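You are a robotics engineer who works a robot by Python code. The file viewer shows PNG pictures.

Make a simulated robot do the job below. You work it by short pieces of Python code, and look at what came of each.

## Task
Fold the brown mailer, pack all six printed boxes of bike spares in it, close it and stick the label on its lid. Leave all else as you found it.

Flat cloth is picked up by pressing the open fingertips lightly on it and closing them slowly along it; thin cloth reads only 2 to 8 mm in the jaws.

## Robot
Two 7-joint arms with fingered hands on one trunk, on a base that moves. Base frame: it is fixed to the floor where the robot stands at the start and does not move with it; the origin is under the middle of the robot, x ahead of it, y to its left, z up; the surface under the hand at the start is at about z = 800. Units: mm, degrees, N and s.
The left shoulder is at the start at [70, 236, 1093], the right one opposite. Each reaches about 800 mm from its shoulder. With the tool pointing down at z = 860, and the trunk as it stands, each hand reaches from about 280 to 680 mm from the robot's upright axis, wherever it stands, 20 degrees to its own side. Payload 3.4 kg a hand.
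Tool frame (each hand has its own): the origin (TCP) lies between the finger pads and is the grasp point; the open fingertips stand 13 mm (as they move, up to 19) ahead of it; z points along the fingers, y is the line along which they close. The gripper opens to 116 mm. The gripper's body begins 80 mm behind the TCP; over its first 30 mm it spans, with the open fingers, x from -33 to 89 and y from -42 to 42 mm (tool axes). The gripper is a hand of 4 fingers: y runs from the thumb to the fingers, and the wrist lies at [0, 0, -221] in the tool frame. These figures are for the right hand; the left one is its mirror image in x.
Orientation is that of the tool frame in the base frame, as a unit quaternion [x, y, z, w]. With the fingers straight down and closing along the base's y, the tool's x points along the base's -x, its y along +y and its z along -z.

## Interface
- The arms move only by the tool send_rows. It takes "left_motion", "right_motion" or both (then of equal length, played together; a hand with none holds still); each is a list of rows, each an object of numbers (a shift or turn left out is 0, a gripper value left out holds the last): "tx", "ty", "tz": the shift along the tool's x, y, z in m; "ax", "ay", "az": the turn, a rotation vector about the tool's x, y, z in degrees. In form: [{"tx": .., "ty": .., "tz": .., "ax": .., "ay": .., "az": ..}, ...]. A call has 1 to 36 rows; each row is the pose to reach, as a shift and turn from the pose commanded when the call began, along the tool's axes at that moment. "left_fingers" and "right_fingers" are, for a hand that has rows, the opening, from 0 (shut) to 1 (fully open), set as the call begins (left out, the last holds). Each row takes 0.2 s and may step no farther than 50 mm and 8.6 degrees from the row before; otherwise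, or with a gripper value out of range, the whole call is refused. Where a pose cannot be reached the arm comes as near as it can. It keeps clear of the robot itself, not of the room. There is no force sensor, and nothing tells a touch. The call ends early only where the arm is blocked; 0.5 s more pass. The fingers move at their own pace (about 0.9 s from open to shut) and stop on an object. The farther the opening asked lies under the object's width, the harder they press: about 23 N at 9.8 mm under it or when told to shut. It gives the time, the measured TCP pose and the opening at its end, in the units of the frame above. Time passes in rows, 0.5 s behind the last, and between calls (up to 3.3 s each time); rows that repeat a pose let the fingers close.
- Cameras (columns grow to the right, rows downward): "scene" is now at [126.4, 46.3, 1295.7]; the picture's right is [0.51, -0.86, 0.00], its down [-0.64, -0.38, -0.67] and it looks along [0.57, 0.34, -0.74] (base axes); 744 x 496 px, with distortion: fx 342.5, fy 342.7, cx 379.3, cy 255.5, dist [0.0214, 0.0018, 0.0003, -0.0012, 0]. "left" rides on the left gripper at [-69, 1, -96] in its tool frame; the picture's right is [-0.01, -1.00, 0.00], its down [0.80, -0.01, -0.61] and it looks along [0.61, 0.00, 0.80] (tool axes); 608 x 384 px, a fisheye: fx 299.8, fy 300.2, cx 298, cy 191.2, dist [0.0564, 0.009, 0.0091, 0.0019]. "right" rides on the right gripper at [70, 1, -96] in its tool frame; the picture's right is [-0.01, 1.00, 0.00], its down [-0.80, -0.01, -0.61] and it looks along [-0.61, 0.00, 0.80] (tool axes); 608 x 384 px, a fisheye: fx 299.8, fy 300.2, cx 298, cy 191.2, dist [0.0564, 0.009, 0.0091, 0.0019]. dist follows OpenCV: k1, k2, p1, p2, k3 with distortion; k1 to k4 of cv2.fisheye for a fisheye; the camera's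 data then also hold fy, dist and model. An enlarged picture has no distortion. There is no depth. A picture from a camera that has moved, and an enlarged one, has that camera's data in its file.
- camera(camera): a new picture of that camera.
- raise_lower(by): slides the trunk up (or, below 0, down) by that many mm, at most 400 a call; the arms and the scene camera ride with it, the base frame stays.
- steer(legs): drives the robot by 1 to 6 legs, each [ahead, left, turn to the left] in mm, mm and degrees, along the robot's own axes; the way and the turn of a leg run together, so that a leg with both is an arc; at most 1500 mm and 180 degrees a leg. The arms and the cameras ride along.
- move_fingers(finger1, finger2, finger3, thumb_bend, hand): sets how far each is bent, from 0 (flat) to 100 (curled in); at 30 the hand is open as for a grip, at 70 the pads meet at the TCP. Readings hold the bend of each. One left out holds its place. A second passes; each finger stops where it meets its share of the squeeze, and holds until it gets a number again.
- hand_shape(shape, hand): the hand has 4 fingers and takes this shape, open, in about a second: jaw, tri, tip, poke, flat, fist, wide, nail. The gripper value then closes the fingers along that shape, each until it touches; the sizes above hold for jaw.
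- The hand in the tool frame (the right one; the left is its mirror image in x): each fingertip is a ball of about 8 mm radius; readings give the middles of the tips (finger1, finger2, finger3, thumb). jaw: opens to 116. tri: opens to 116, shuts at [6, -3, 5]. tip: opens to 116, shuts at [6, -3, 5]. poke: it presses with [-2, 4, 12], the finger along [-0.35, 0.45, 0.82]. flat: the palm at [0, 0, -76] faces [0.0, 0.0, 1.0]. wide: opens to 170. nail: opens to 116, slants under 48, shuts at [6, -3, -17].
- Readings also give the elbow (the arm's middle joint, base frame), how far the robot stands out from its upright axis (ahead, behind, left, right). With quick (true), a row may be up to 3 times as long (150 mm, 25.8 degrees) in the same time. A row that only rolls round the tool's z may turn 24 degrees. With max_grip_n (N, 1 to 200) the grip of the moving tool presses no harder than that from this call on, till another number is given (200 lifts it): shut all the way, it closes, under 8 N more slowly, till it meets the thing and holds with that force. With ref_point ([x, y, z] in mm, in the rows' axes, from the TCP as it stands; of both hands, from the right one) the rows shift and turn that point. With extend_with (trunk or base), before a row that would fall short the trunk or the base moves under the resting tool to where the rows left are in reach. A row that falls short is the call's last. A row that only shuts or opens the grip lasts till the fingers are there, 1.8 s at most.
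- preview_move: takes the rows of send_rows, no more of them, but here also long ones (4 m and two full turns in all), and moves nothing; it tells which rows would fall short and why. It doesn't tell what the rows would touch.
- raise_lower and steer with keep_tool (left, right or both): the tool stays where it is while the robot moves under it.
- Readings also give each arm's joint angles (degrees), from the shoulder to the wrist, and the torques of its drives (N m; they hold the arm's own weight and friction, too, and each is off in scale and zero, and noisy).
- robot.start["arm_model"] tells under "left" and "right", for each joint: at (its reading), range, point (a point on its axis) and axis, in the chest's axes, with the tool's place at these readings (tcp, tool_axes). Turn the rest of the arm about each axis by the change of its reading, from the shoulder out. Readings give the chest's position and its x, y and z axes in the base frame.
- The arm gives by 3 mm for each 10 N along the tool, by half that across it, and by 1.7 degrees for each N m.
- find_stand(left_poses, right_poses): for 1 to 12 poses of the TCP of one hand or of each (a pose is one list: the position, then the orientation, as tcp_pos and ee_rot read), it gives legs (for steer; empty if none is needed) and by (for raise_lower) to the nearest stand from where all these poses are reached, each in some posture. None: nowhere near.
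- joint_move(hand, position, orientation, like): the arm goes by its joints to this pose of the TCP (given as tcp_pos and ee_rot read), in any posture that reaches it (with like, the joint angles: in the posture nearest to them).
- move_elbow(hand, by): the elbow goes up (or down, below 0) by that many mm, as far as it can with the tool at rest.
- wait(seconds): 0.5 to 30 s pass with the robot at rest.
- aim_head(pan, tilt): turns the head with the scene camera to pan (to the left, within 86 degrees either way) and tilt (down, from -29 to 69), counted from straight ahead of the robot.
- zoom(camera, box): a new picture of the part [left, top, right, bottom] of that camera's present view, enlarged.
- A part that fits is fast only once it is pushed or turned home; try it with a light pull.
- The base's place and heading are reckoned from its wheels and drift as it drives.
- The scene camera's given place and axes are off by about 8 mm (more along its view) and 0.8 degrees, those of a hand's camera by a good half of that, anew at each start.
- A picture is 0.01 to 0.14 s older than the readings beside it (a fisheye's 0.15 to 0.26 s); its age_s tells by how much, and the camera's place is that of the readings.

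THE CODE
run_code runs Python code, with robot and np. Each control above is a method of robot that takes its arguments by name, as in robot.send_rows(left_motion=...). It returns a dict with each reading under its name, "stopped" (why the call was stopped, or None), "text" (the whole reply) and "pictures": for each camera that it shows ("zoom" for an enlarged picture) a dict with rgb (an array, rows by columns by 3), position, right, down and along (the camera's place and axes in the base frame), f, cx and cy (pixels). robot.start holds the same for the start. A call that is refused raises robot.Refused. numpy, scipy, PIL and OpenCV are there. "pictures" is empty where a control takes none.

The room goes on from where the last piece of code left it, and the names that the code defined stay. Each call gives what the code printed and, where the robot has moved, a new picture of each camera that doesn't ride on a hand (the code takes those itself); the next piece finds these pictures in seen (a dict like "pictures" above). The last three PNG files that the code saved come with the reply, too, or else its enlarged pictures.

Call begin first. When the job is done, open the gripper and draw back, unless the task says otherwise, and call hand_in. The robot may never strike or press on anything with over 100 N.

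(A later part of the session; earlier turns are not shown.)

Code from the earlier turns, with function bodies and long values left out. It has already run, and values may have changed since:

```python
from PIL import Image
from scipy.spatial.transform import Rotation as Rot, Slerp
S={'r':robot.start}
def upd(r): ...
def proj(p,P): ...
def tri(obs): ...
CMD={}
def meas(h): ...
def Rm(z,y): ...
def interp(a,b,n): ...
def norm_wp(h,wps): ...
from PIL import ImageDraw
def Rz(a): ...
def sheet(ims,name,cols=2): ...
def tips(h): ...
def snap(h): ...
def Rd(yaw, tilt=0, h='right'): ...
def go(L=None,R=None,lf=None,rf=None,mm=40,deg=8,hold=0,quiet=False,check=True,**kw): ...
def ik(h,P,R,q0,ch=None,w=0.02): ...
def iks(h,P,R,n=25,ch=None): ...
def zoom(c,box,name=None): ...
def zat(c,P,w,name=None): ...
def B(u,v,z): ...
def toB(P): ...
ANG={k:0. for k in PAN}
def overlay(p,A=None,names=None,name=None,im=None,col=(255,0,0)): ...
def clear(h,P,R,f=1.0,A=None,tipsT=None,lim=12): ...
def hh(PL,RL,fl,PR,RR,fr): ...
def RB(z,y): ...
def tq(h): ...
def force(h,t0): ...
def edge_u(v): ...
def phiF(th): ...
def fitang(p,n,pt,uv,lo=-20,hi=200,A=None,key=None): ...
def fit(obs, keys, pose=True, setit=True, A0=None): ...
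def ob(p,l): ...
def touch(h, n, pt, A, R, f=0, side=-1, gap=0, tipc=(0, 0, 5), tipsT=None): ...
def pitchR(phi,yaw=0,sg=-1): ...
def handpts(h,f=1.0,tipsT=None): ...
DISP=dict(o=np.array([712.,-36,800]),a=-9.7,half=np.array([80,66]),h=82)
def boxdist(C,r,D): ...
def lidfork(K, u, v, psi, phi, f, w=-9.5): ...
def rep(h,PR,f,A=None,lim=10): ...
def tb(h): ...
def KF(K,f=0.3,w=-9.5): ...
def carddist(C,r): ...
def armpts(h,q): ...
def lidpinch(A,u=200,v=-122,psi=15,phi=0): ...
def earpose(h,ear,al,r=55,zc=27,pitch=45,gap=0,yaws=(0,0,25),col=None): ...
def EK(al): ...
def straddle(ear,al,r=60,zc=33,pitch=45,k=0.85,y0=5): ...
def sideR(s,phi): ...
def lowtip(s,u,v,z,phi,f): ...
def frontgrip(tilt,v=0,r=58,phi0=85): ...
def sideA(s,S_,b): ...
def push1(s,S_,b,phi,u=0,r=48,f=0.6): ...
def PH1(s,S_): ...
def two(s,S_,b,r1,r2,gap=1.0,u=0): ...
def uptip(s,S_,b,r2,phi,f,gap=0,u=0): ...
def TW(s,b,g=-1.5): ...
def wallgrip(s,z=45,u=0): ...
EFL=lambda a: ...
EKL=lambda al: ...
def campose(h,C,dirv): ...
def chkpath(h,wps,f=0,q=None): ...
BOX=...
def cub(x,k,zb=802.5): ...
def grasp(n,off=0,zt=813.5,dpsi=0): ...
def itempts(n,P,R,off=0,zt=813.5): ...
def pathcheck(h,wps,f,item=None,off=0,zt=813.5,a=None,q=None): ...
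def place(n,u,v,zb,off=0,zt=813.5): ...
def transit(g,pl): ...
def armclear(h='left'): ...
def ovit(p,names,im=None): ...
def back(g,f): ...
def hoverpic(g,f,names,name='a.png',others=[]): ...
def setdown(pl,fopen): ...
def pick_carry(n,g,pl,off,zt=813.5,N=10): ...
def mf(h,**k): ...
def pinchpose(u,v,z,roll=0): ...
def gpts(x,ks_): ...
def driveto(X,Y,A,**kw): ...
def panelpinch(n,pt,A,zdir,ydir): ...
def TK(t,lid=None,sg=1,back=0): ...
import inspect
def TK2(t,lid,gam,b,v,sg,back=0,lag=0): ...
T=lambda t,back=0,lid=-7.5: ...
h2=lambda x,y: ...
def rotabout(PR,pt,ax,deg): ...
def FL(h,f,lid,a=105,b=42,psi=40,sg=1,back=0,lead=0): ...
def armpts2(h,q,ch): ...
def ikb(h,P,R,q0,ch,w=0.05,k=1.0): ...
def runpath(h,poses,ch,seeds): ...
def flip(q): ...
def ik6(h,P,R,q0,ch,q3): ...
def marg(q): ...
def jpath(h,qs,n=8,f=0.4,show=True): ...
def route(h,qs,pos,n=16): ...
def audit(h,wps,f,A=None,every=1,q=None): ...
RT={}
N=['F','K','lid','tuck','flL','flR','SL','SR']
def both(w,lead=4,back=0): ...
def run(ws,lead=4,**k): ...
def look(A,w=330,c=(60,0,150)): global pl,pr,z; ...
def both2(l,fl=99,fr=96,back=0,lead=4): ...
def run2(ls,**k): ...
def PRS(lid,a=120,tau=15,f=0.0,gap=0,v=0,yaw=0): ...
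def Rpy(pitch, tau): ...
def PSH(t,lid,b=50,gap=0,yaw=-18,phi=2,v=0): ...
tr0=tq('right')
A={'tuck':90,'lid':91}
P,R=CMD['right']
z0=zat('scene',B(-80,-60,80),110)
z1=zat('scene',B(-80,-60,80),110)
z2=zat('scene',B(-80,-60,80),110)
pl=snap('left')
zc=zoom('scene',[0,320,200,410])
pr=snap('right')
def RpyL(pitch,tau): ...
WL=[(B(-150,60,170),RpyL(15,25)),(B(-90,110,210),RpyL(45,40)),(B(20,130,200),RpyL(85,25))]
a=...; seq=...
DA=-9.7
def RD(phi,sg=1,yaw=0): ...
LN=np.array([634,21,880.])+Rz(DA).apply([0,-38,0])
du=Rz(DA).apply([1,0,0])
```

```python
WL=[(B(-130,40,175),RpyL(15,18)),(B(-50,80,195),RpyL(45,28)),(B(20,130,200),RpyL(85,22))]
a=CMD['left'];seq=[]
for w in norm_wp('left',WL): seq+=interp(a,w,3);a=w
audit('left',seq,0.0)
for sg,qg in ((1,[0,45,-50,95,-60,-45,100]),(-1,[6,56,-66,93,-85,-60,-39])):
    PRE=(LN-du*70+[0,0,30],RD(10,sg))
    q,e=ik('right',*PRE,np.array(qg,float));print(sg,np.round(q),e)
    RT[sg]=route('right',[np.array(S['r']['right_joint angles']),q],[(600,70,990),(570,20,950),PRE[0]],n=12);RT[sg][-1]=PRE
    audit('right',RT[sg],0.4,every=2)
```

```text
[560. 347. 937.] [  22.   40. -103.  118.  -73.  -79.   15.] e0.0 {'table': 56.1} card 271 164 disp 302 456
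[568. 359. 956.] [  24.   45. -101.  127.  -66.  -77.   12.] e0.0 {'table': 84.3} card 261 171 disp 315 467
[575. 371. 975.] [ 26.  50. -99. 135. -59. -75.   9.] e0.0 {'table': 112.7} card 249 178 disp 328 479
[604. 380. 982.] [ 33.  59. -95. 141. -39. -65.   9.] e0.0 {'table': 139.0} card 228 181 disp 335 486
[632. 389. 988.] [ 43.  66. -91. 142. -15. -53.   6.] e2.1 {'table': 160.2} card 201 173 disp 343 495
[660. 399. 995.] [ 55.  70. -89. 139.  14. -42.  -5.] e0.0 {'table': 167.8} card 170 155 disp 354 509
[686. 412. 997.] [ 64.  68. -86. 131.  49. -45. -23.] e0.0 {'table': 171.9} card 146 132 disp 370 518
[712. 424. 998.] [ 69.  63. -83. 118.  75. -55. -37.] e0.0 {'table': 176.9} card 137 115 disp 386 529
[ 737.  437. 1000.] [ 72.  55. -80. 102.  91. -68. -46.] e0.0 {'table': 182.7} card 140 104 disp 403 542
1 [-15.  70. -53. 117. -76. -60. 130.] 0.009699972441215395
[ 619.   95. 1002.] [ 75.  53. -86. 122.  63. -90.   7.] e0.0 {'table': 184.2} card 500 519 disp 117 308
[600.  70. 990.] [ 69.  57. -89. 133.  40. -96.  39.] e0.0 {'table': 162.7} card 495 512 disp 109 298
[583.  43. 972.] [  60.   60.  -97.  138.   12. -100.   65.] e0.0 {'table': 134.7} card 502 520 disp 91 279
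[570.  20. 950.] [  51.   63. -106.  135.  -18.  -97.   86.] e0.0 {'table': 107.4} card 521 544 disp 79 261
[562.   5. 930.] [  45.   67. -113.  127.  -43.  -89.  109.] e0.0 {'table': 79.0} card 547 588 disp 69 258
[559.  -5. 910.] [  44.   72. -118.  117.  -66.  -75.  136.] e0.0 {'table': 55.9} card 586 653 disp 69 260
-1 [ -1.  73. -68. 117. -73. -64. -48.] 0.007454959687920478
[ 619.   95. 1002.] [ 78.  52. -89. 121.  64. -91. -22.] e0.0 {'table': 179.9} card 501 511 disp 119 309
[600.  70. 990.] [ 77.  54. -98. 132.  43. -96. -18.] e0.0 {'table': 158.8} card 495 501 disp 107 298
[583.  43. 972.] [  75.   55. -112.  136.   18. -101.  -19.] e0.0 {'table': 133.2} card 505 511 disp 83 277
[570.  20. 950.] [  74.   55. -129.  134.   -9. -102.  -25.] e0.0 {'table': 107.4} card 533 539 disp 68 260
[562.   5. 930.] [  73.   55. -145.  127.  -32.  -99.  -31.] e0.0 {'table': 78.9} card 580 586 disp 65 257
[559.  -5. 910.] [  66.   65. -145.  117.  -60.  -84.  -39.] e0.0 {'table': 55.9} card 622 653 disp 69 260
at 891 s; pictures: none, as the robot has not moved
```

```python
WL=[(B(-125,40,172),RpyL(15,15)),(B(-40,80,190),RpyL(45,24)),(B(20,130,200),RpyL(85,22))]
go(L=WL,hold=1)
go(R=RT[-1],rf=0.35,deg=8.4,hold=1)
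pr=snap('right');Image.fromarray(pr['rgb']).resize((1216,768),Image.LANCZOS).save('b.png')
zd=zat('scene',np.array([680,-25,870.]),130,'c.png')
```

```text
left [ 736.2  436.3 1000.4] err [-0.9 -1.1  0.4] 0.5 deg open 0.0 J [70.2, 55.3, -77.7, 102.9, 89.9, -68.6, -45.1] elb [537.3, 762.4, 1219.2]
right [561.3  -4.2 909.7] err [ 2.7  0.5 -0.3] 0.1 deg open 39.5 J [48.6, 71.6, -123.4, 117.1, -65.2, -76.6, -43.3] elb [274.6, -138.5, 1191.8]
at 901 s; pictures: scene, b.png, c.png
```

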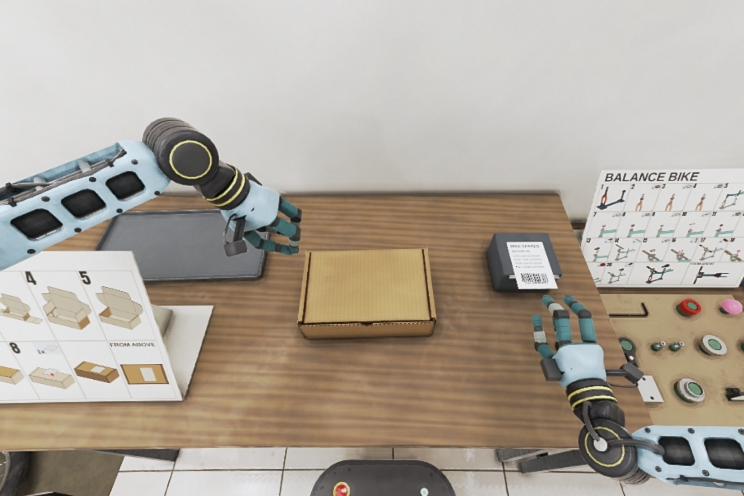

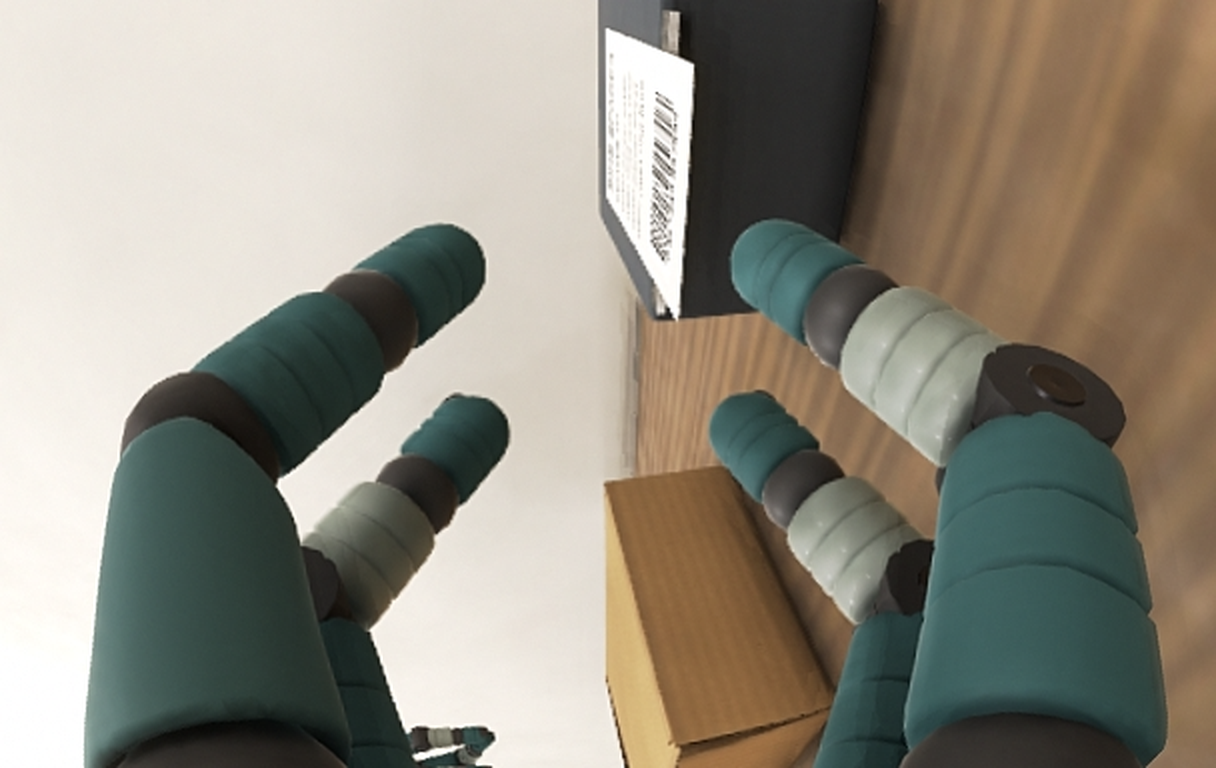

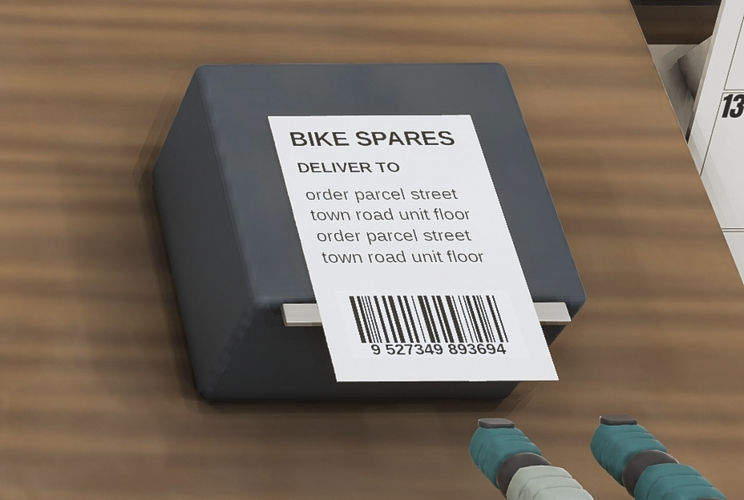

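```python
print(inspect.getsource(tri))
def T2(a,b): return tri([(zd,a),(pr,h2(*b))])
for n,a,b in (('NL',(337,381),(679,318)),('NR',(558,379),(693,64)),('FR',(470,115),(607,29)),('bar R',(570,320),(679,12)),('bar L',(286,323),(662,314))):
    try: print(n,T2(a,b))
    except Exception as e: print(e);print(tri(zd,a,pr,h2(*b)))
```

```text
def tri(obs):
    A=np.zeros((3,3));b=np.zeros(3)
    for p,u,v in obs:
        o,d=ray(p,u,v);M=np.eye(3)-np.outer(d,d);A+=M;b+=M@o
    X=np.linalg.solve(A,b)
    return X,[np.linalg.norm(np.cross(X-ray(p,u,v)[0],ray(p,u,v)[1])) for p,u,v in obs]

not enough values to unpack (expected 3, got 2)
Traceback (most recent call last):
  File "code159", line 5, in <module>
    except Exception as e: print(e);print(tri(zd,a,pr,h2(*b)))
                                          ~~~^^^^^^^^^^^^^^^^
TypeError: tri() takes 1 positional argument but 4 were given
at 901 s; pictures: none, as the robot has not moved
```

```python
LB={}
for n,a,b in (('NL',(337,381),(679,318)),('NR',(558,379),(693,64)),('FR',(470,115),(607,29)),('bar R',(570,320),(679,12)),('bar L',(286,323),(662,314))):
    X,e=tri([(zd,*a),(pr,*h2(*b))]);LB[n]=X;print(n,X,np.round(e,1),Rz(-DA).apply(X-LN))
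print(np.linalg.norm(LB['NL']-LB['NR']),np.linalg.norm(LB['FR']-LB['NR']))
d=LB['NL']-LB['NR'];print(np.degrees(np.arctan2(d[1],d[0]))-90);d=LB['FR']-LB['NR'];print(np.degrees(np.arctan2(d[1],d[0])))
```

```text
NL [632.9  15.1 875.2] [1.2 1.2] [-0.1 32.  -4.8]
NR [620.1 -59.9 876.2] [1.5 1.5] [ -0.  -44.1  -3.8]
FR [733.6 -79.4 876.6] [1.7 1.7] [115.1 -44.2  -3.4]
bar R [643.2 -76.4 873.1] [2.2 2.2] [ 25.5 -56.5  -6.9]
bar L [658.8  23.3 873.8] [1.7 1.7] [24.  44.5 -6.2]
76.0937104363149 115.15378258246429
-9.681557055509671
-9.759120670334877
at 901 s; pictures: none, as the robot has not moved
```

```python
LN=(LB['NL']+LB['NR'])/2;print(LN)
go(R=(LN-du*28,RD(0,-1)),rf=0.2,mm=20,hold=2)
print(S['r']['right_fingertips'])
pr=snap('right');im=Image.fromarray(pr['rgb']).resize((1216,768),Image.LANCZOS);d=ImageDraw.Draw(im)
for k in LB:
    x,y=proj(pr,LB[k])[0]*2;d.ellipse([x-3,y-3,x+3,y+3],outline=(255,0,0))
im.save('b.png')
zd=zat('scene',np.array([660,-25,870.]),130,'c.png')
```

```text
[626.5 -22.4 875.7]
right [601.4 -18.4 876.4] err [ 2.5 -0.7  0.7] 0.3 deg open 23.4 J [43.3, 57.4, -119.9, 95.1, -68.2, -83.9, -32.9] elb [313.6, -111.0, 1141.8]
[[18.7, 19.2, 4.8], [-19.3, 19.2, 5.4], [-18.8, -18.7, 5.2], [18.3, -20.0, 4.6]]
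at 902 s; pictures: scene, b.png, c.png
```

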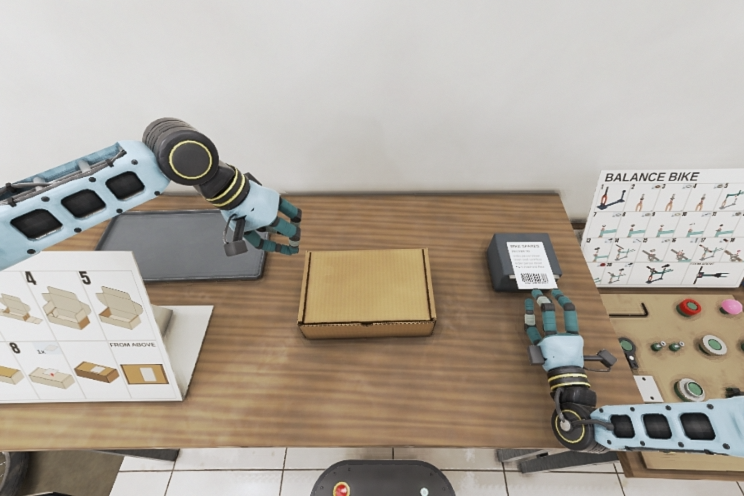

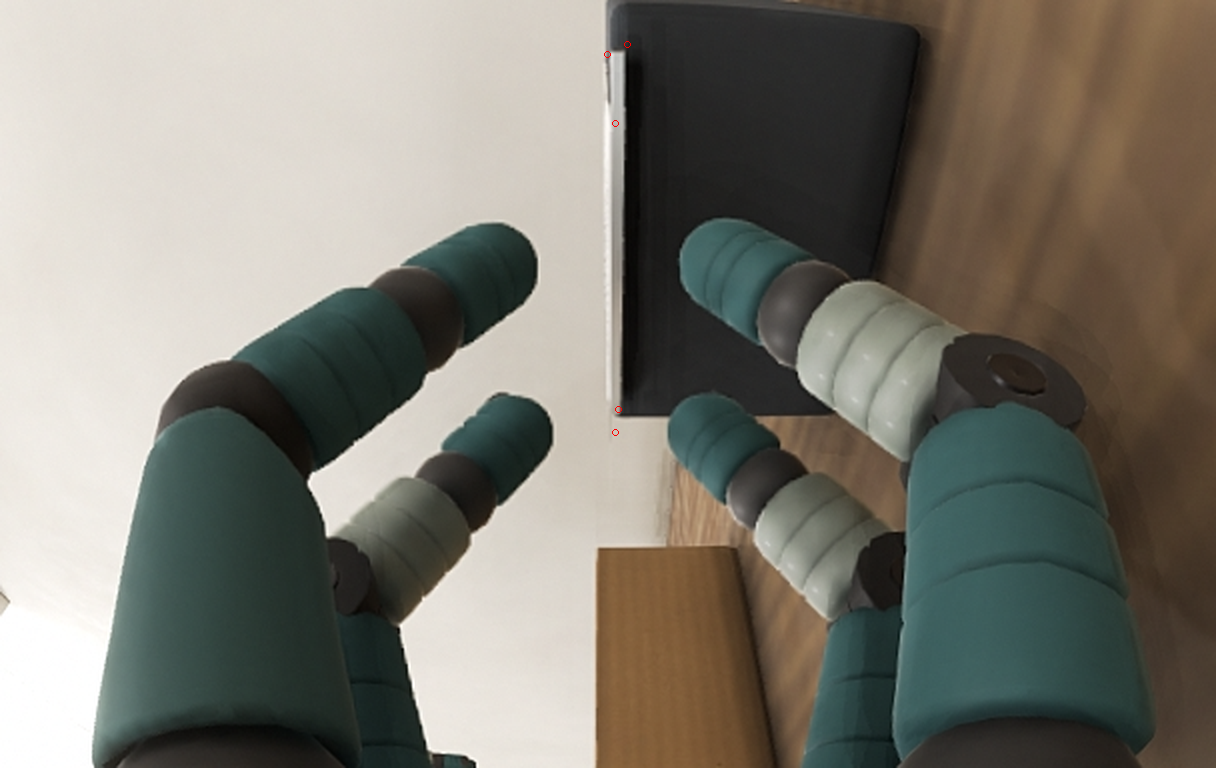

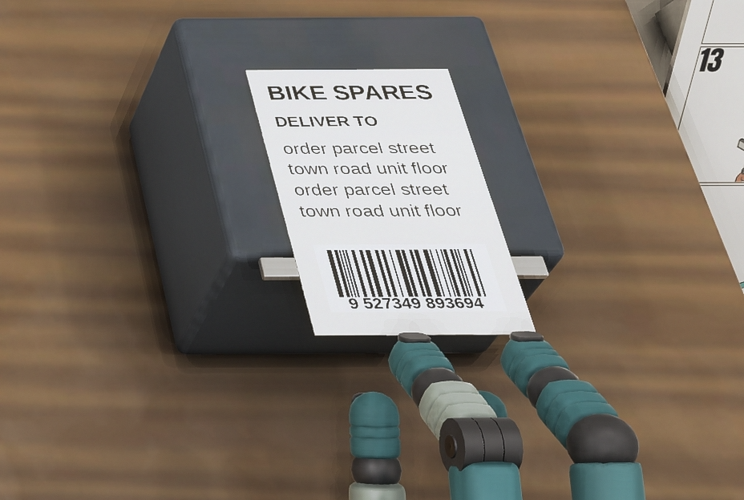

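```python
go(R=(LN+du*3.5+[0,0,0.5],RD(0,-1)),mm=10,hold=2)
print(Rz(-DA).apply(tips('right')-LN))
go(R=CMD['right'],rf=0.0,hold=4)
print(Rz(-DA).apply(tips('right')-LN))
pr=snap('right');Image.fromarray(pr['rgb']).resize((1216,768),Image.LANCZOS).save('b.png')
zd=zat('scene',np.array([660,-25,870.]),130,'c.png')
```

```text
right [632.2 -22.4 877.1] err [2.2 0.6 0.9] 0.3 deg open 23.5 J [45.1, 55.7, -117.7, 91.8, -66.4, -79.8, -32.3] elb [322.3, -105.2, 1142.5]
[[ 10.4 -17.8 -17.7]
 [ 11.1  20.2 -17.9]
 [ 10.8  19.8  20. ]
 [ 10.1 -17.3  21.4]]
right [632.2 -22.3 876.9] err [2.2 0.7 0.7] 0.3 deg open 0.1 J [45.0, 55.6, -117.7, 91.8, -66.4, -79.8, -32.3] elb [322.3, -105.2, 1142.5]
[[  8.1 -17.5  -3.7]
 [  8.6  19.2  -4. ]
 [  8.4  19.9   6.4]
 [  8.4 -17.2   6.6]]
at 907 s; pictures: scene, b.png, c.png
```

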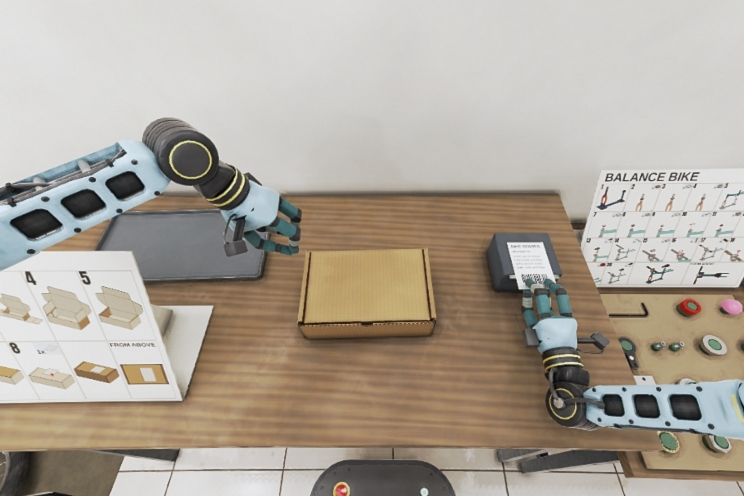

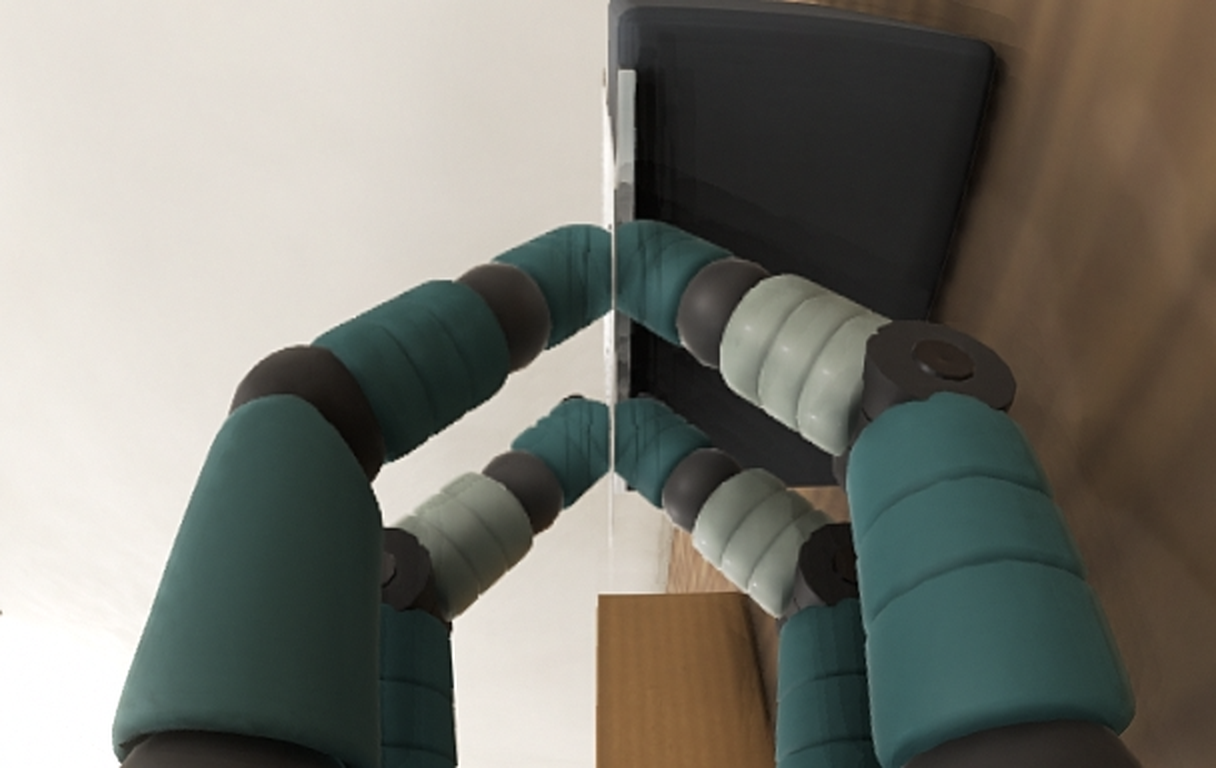

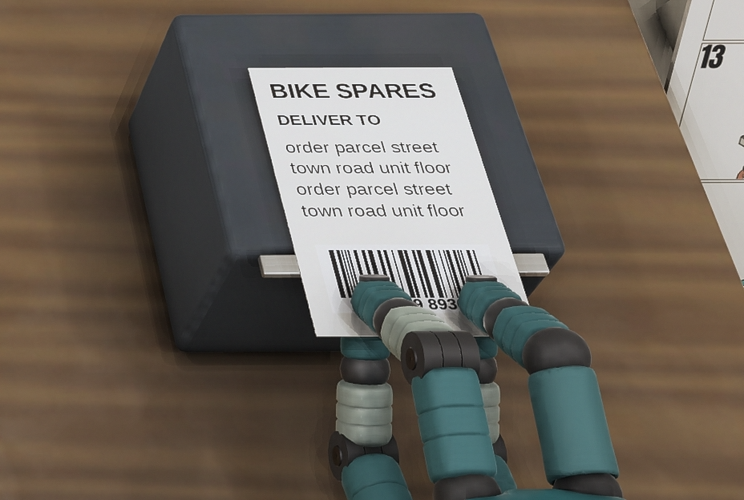

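```python
P,R=CMD['right'];tr0=tq('right')
go(R=[(P-du*10+[0,0,3],R),(P-du*25+[0,0,14],R)],mm=4,hold=1);print(force('right',tr0))
pr=snap('right');Image.fromarray(pr['rgb']).resize((1216,768),Image.LANCZOS).save('b.png')
zd=zat('scene',np.array([660,-25,870.]),130,'c.png')
```

```text
right [605.8 -17.3 889. ] err [ 0.5  1.5 -1.2] 0.2 deg open 0.1 J [44.3, 59.5, -118.4, 98.2, -68.3, -82.1, -34.7] elb [308.4, -116.0, 1150.0]
[-4.7  0.   2.5]
at 909 s; pictures: scene, b.png, c.png
```

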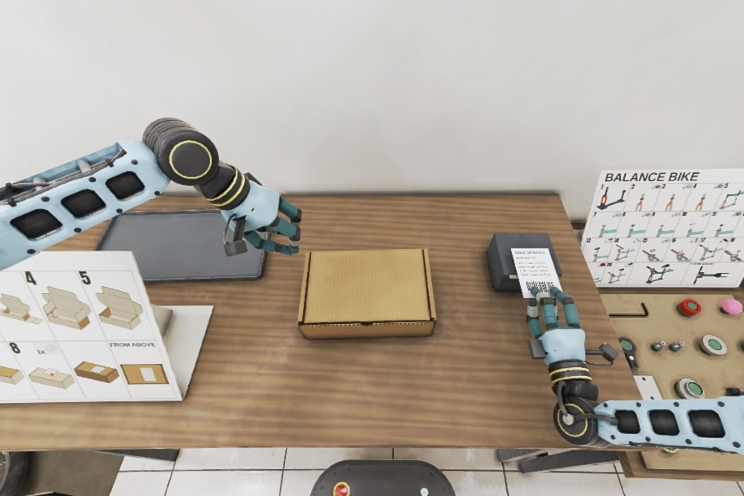

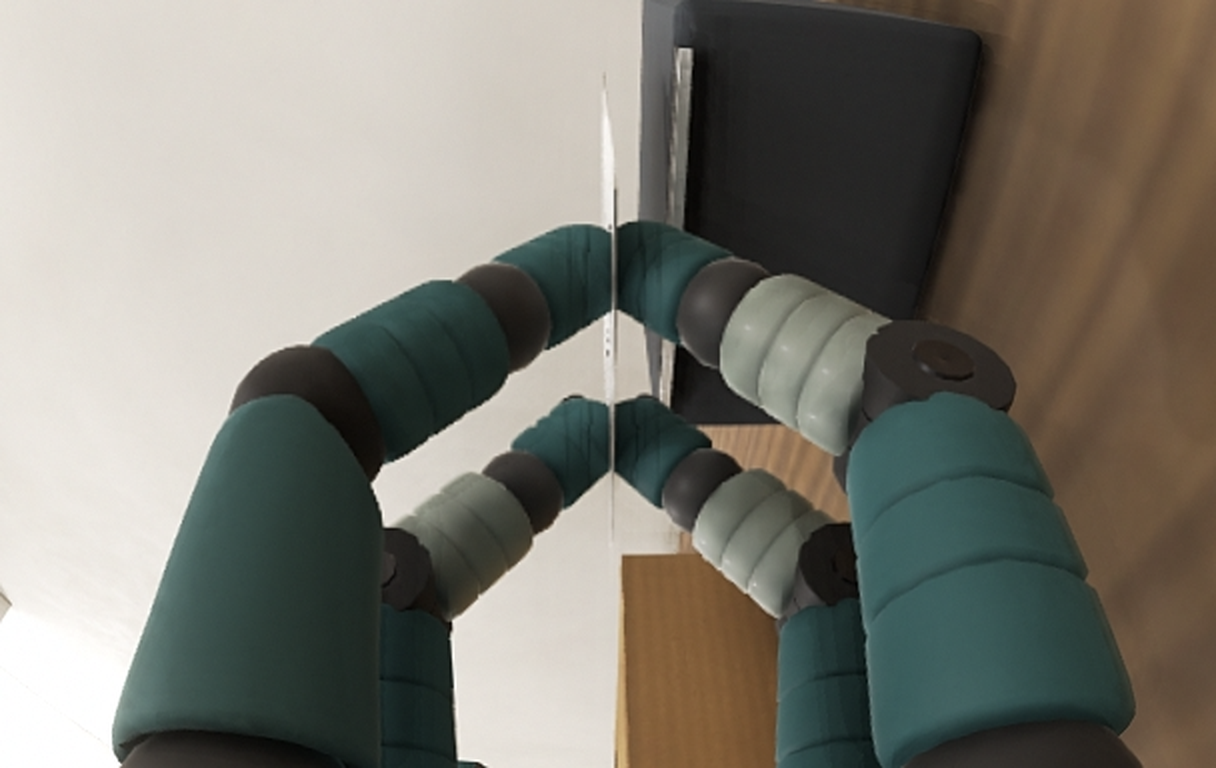

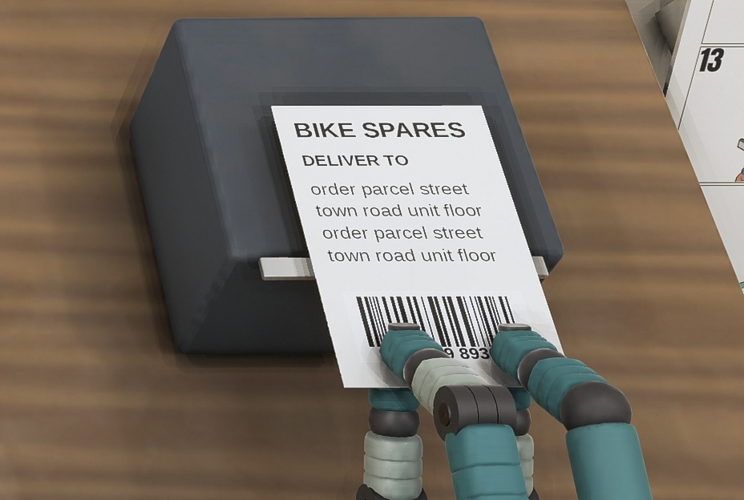

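```python
z=zat('scene',B(0,0,60),200);Image.fromarray(z['rgb']).resize((1488,1000),Image.LANCZOS).save('a.png')
overlay(z,names=['F','lid','TL','TR']).resize((1488,1000),Image.LANCZOS).save('b.png')
def LAY(phi,h=0,uf=57.5,v=-18,yaw=0):
    p=np.radians(phi);R=Rz(yaw)*RB([np.cos(p),0,-np.sin(p)],-np.array([np.sin(p),0,np.cos(p)]))
    return B(uf,v,81.3+h)-R.apply([0,-1.5,109.5]),R
RLv=RB([0,0,-1],[-1,0,0])
def PIN(u,v,h): return B(u,v,81.3+13+h),RLv
for phi in (20,22,24):
    print(phi,np.round(toB(LAY(phi)[0])),clear('right',*LAY(phi),0,lim=25),clear('right',*LAY(phi),0.15,lim=25),hh(*PIN(52,-18,4),0,*LAY(phi),0.15))
P,R=CMD['right']
WR=[(P+[0,0,60],R),(B(-70,-150,170),LAY(12)[1]),LAY(23,20)]
a=CMD['right'];seq=[]
for w in norm_wp('right',WR): seq+=interp(a,w,3);a=w
audit('right',seq,0.0)
audit('left',interp(CMD['left'],PIN(60,60,90),4)+interp(PIN(60,60,90),PIN(52,-18,5),3),0)
```

```text
20 [-46. -18. 117.] {'table': 82.9, 'F': (1.8, 0), 'lid': (8.5, 1), 'tuck': (8.5, 1)} {'table': 78.2, 'F': (-1.2, 23), 'lid': (4.5, 2), 'tuck': (4.5, 2)} 30.564101028245133
22 [-45. -18. 121.] {'table': 88.2, 'F': (6.8, 0), 'lid': (13.1, 1), 'tuck': (13.1, 1)} {'table': 83.6, 'F': (3.9, 1), 'lid': (9.2, 2), 'tuck': (9.2, 2)} 28.68793990744404
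24 [-43. -18. 124.] {'table': 93.4, 'F': (11.8, 0), 'lid': (17.8, 1), 'tuck': (17.8, 23)} {'table': 88.9, 'F': (8.5, 0), 'lid': (13.9, 2), 'tuck': (13.9, 2)} 26.922261131604905
[605. -19. 910.] [  46.   64. -118.  104.  -68.  -80.  -37.] e0.0 {'table': 61.2} card 626 648 disp 23 209
[605. -19. 930.] [  48.   67. -118.  109.  -69.  -79.  -39.] e0.0 {'table': 81.2} card 626 649 disp 38 212
[605. -19. 950.] [  50.   71. -118.  113.  -68.  -77.  -41.] e0.0 {'table': 101.2} card 627 651 disp 53 217
[606.  46. 957.] [  50.   65. -117.  121.  -61.  -80.  -53.] e0.0 {'table': 110.4} card 565 594 disp 66 233
[606. 110. 963.] [  49.   56. -115.  126.  -53.  -86.  -64.] e0.0 {'table': 119.7} card 503 538 disp 87 255
[606. 174. 970.] [  47.   45. -111.  128.  -45.  -92.  -74.] e0.0 {'table': 129.3} card 443 484 disp 135 270
[621. 216. 961.] [  46.   36. -107.  123.  -38.  -94.  -77.] e0.0 {'table': 123.0} card 398 439 disp 163 257
[636. 259. 952.] [  45.   27. -103.  117.  -31.  -94.  -80.] e0.0 {'table': 116.8} card 353 395 disp 198 241
[652. 301. 943.] [  44.   18. -100.  110.  -26.  -94.  -83.] e0.0 {'table': 110.8, 'F': (29.2, 0)} card 308 350 disp 228 229
[744. 419. 996.] [ 73.  46. -79.  94.  90. -76. -67.] e0.0 {'table': 178.7} card 152 103 disp 381 517
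[752. 400. 992.] [ 76.  38. -82.  87.  89. -81. -87.] e0.0 {'table': 175.6} card 160 107 disp 359 487
[759. 381. 988.] [  79.   30.  -85.   80.   86.  -84. -107.] e0.0 {'table': 173.2} card 184 116 disp 340 455
[766. 362. 984.] [  81.   23.  -89.   76.   82.  -86. -126.] e0.0 {'table': 171.3} card 220 127 disp 323 424
[760. 337. 956.] [  78.   18.  -90.   72.   81.  -83. -124.] e0.0 {'table': 143.0} card 240 123 disp 291 386
[753. 312. 928.] [  76.   13.  -91.   66.   79.  -80. -124.] e0.0 {'table': 114.6} card 263 125 disp 259 347
[746. 286. 899.] [  73.    6.  -93.   58.   78.  -77. -125.] e0.0 {'table': 86.3, 'K': (18.2, 16), 'lid': (5.0, 17)} card 290 136 disp 231 309
at 909 s; pictures: a.png, b.png
```

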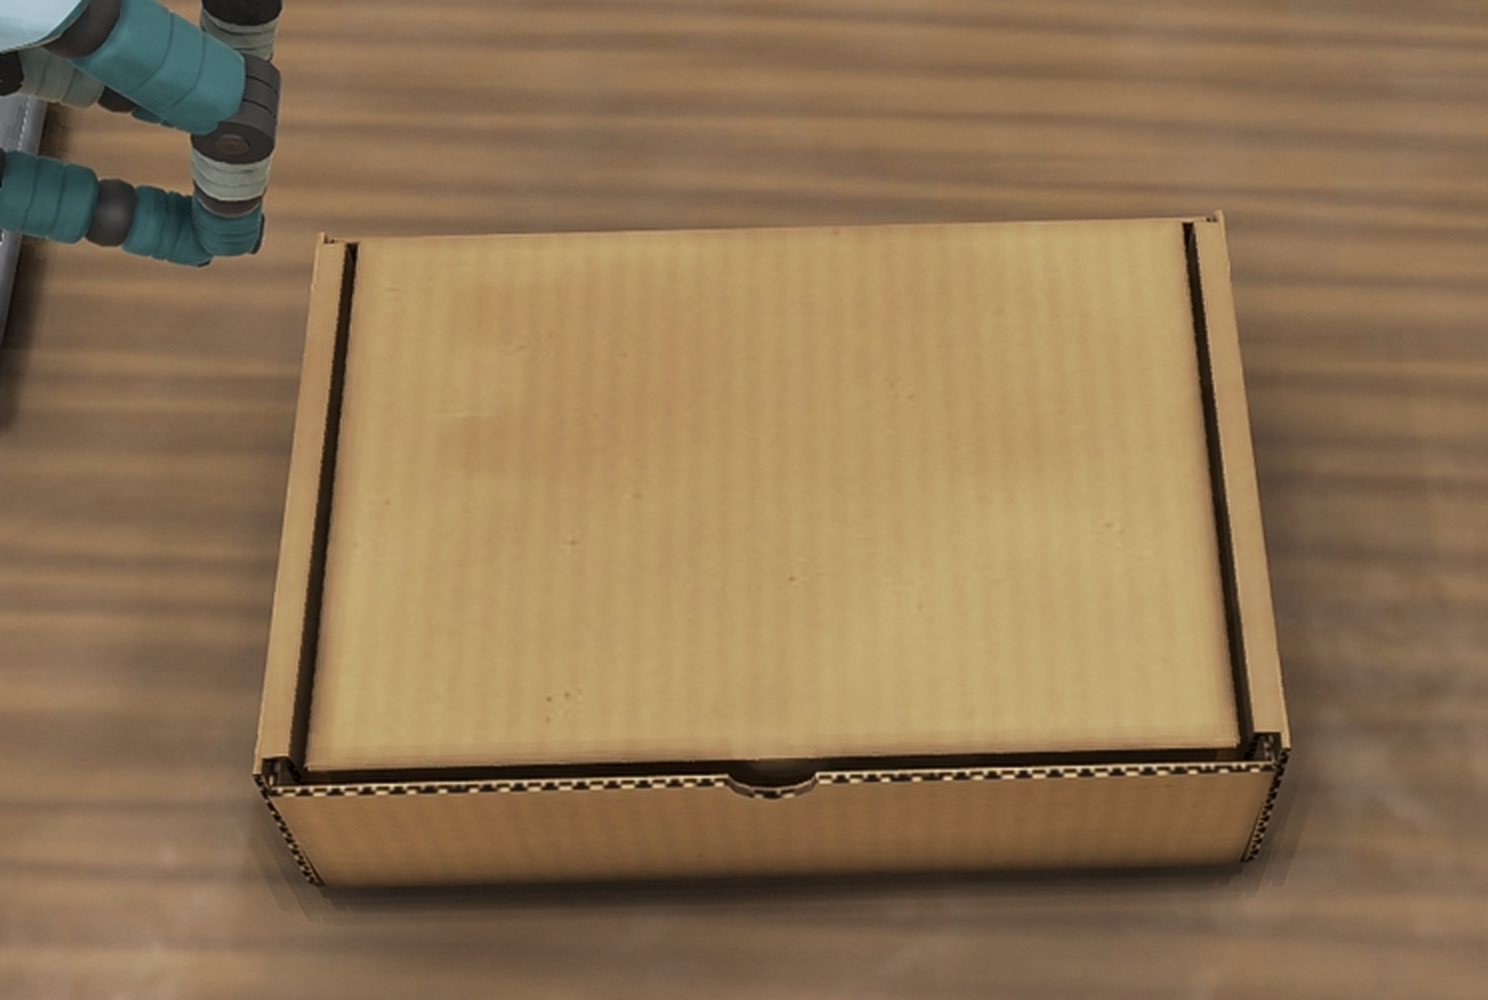

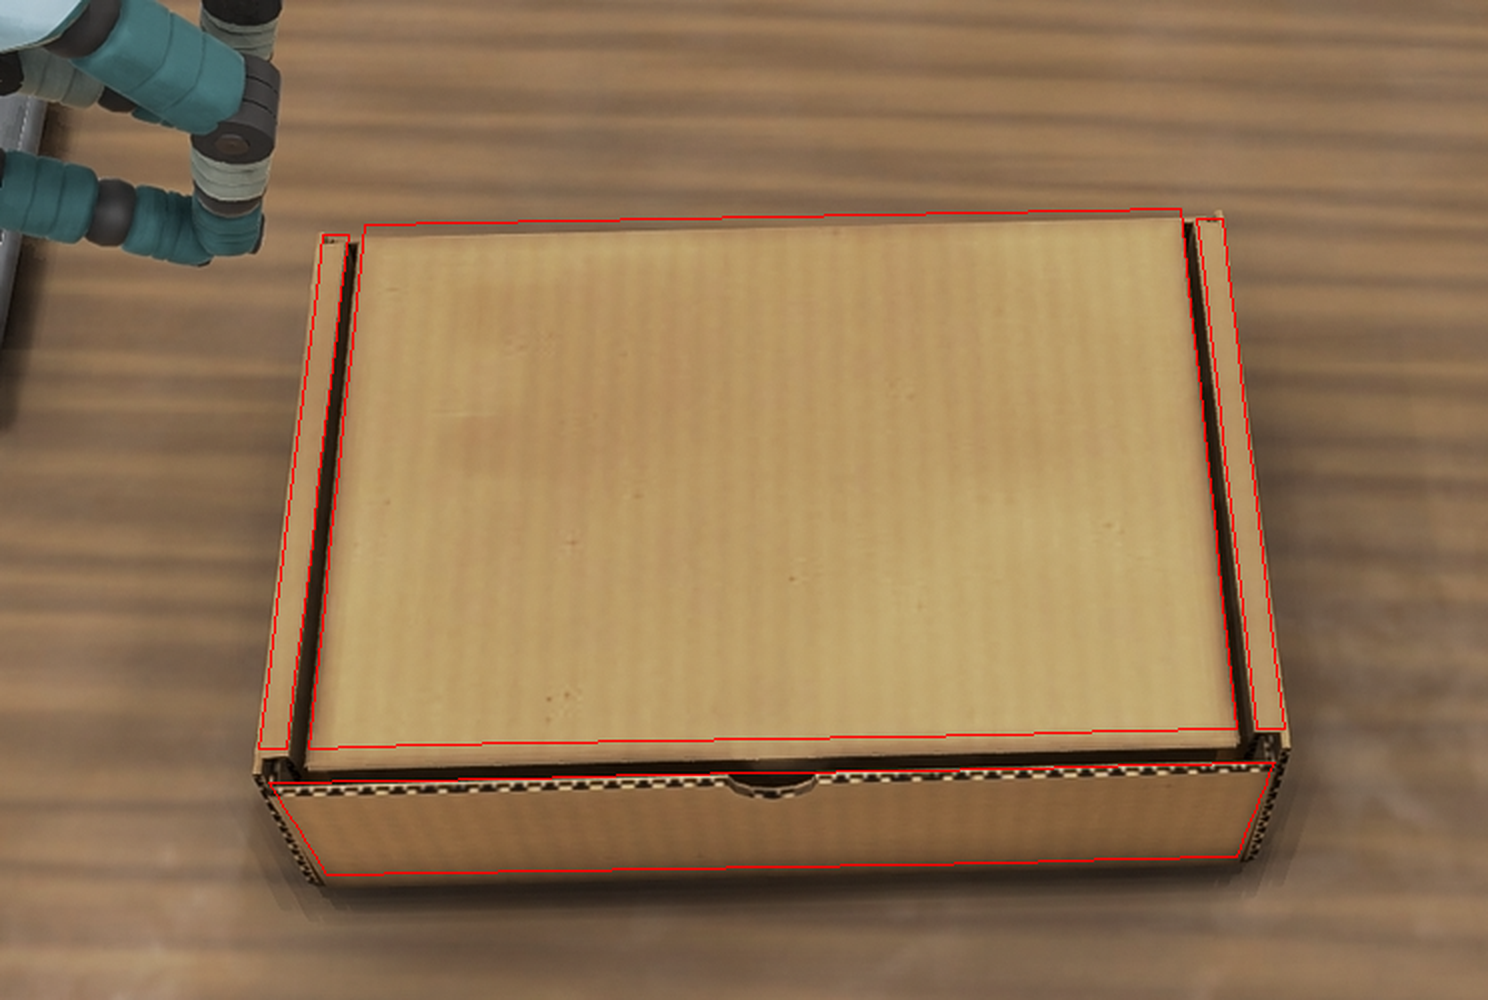

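```python
BOX['o']=B(-2.2,0,0);ANG['K']=90;ANG['lid']=91.2
RLv=RB([0,0,-1],[-1,0,0])
WR=[(P+[0,0,60],R),(B(-70,-150,170),LAY(12)[1]),LAY(23,20)]
go(R=WR,mm=25,deg=5,hold=2)
def labpts(PR): return np.array([PR[0]+PR[1].apply([x,-1.5*(zz>0),zz]) for x,zz in ((38,-5.5),(38,109.5),(-38,109.5),(-38,-5.5))])
def showlab():
    global z,pr,pl
    z=zat('scene',B(0,0,90),200);im=overlay(z,names=['lid']);d=ImageDraw.Draw(im)
    L=labpts(meas('right'));d.polygon([tuple(x) for x in proj(z,L)],outline=(0,0,255))
    T_=np.array([B(u,v-18,81) for u,v in ((57.5,38),(57.5,-38),(-57.5,-38),(-57.5,38))]);d.polygon([tuple(x) for x in proj(z,T_)],outline=(0,200,0))
    im.resize((1488,1000),Image.LANCZOS).save('a.png')
    pr=snap('right');pl=snap('left');sheet([Image.fromarray(pl['rgb']),Image.fromarray(pr['rgb'])],'b.png',2)
    print(np.round([toB(x) for x in L],1))
showlab()
```

```text
right [650.5 301.6 940.9] err [ 1.   0.5 -1.8] 0.3 deg open 0.2 J [44.3, 17.8, -101.0, 109.5, -26.2, -94.2, -82.1] elb [421.1, 35.8, 1081.3]
[[-47.9 -55.3 143.2]
 [ 58.6 -55.2  99.8]
 [ 58.4  20.8  99.6]
 [-48.2  20.7 142.9]]
at 915 s; pictures: scene, a.png, b.png
```

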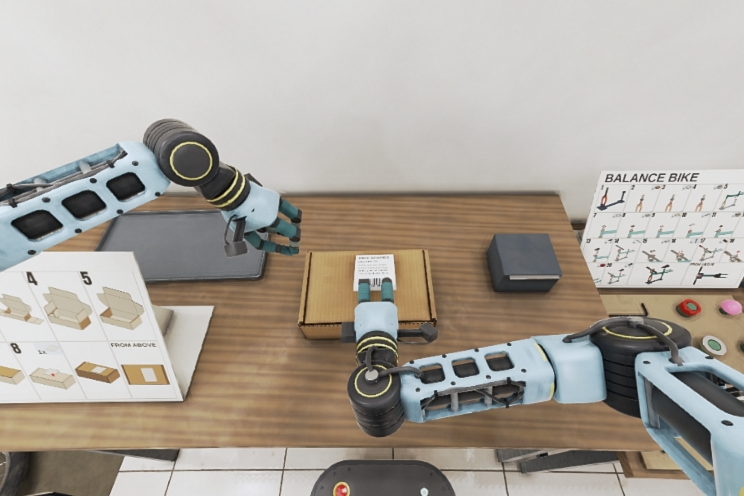

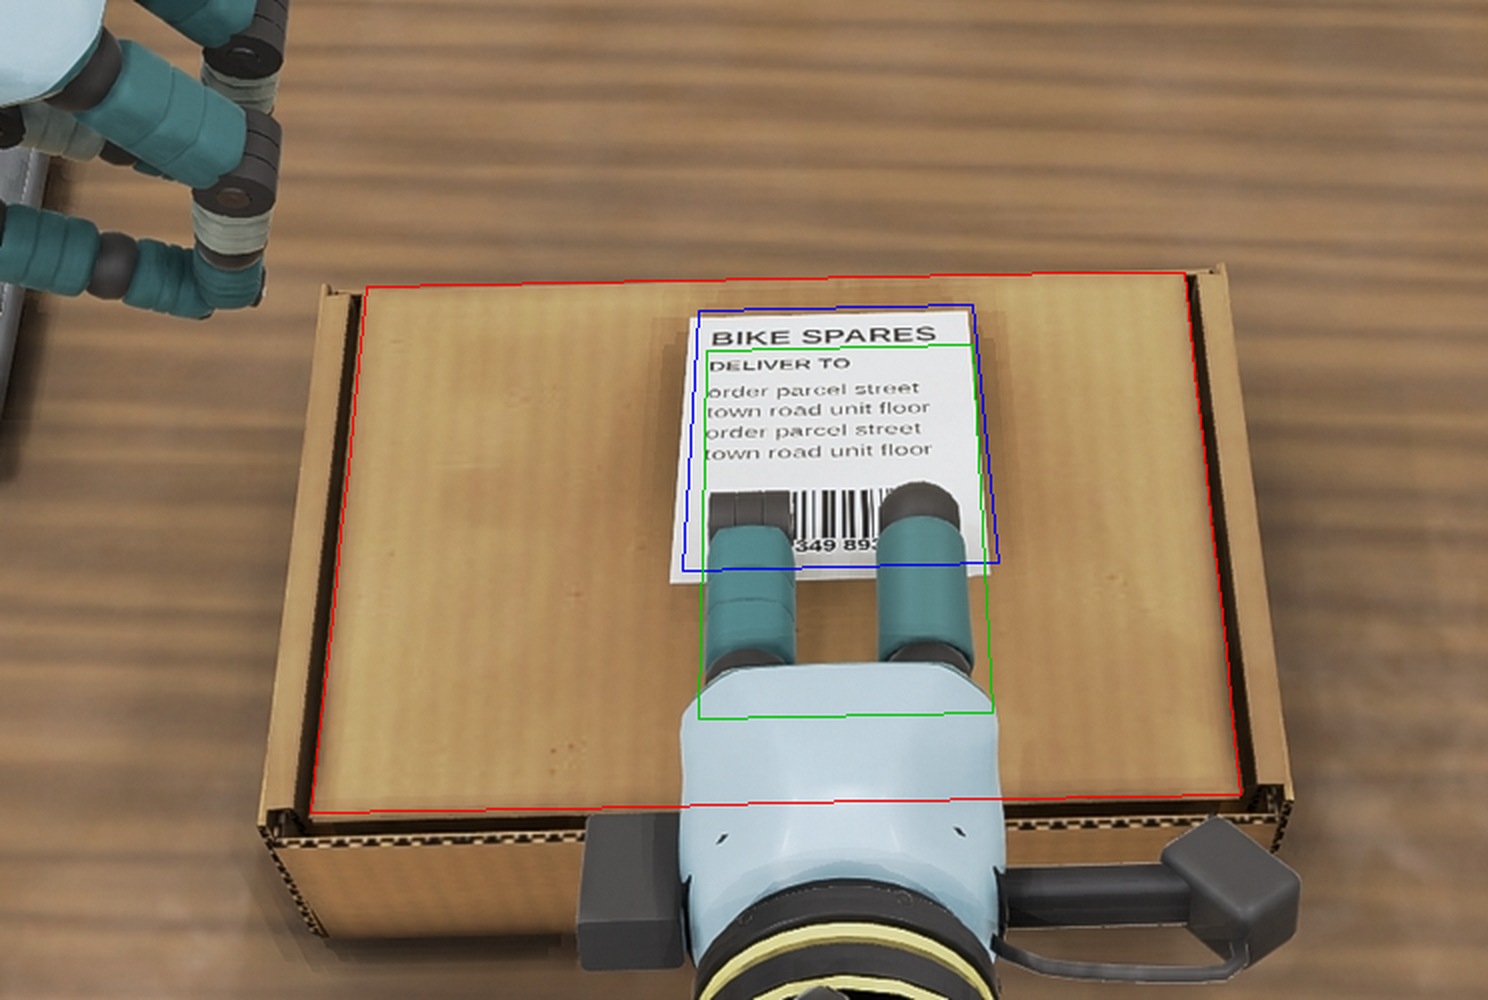

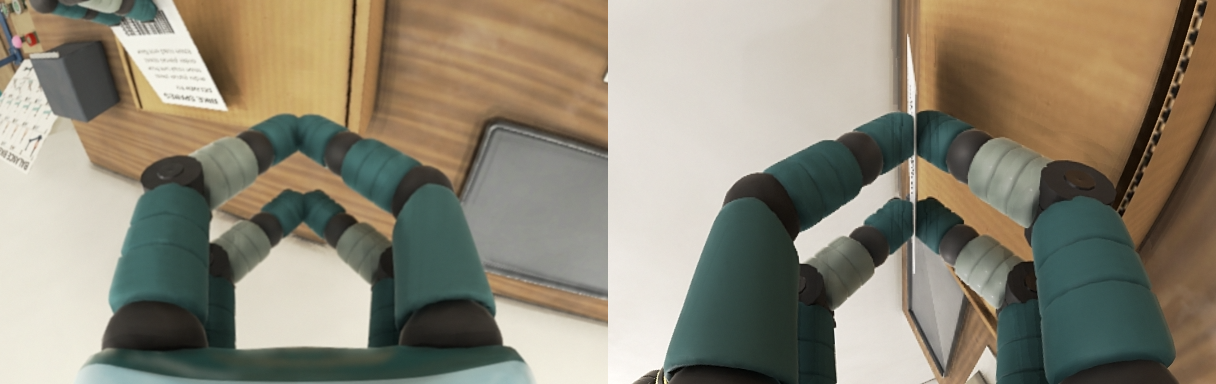

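```python
go(L=[PIN(60,60,90),PIN(54,-15,50)],hold=1)
LY=lambda h,phi=23: LAY(phi,h,uf=58.5,v=-20.5)
go(R=[LY(8),LY(1)],mm=4,hold=2)
showlab()
zl=zat('left',B(55,-18,82),200);zr=zat('right',B(55,-18,82),130)
sheet([Image.fromarray(zl['rgb']),Image.fromarray(zr['rgb'])],'c.png',2)
```

```text
left [748.5 288.1 947. ] err [ 1.8 -1.2  2.7] 0.3 deg open 0.0 J [76.7, 9.1, -89.8, 64.8, 78.6, -82.7, -121.7] elb [597.7, 554.8, 1213.3]
right [651.4 297.1 922.5] err [ 1.3 -1.3 -1.2] 0.2 deg open 0.0 J [43.2, 17.8, -102.0, 106.7, -27.5, -92.3, -80.1] elb [416.0, 32.0, 1075.8]
[[-46.4 -59.6 124.7]
 [ 60.2 -59.6  81.5]
 [ 60.   16.4  81.3]
 [-46.5  16.4 124.5]]
at 922 s; pictures: scene, a.png, b.png, c.png
```

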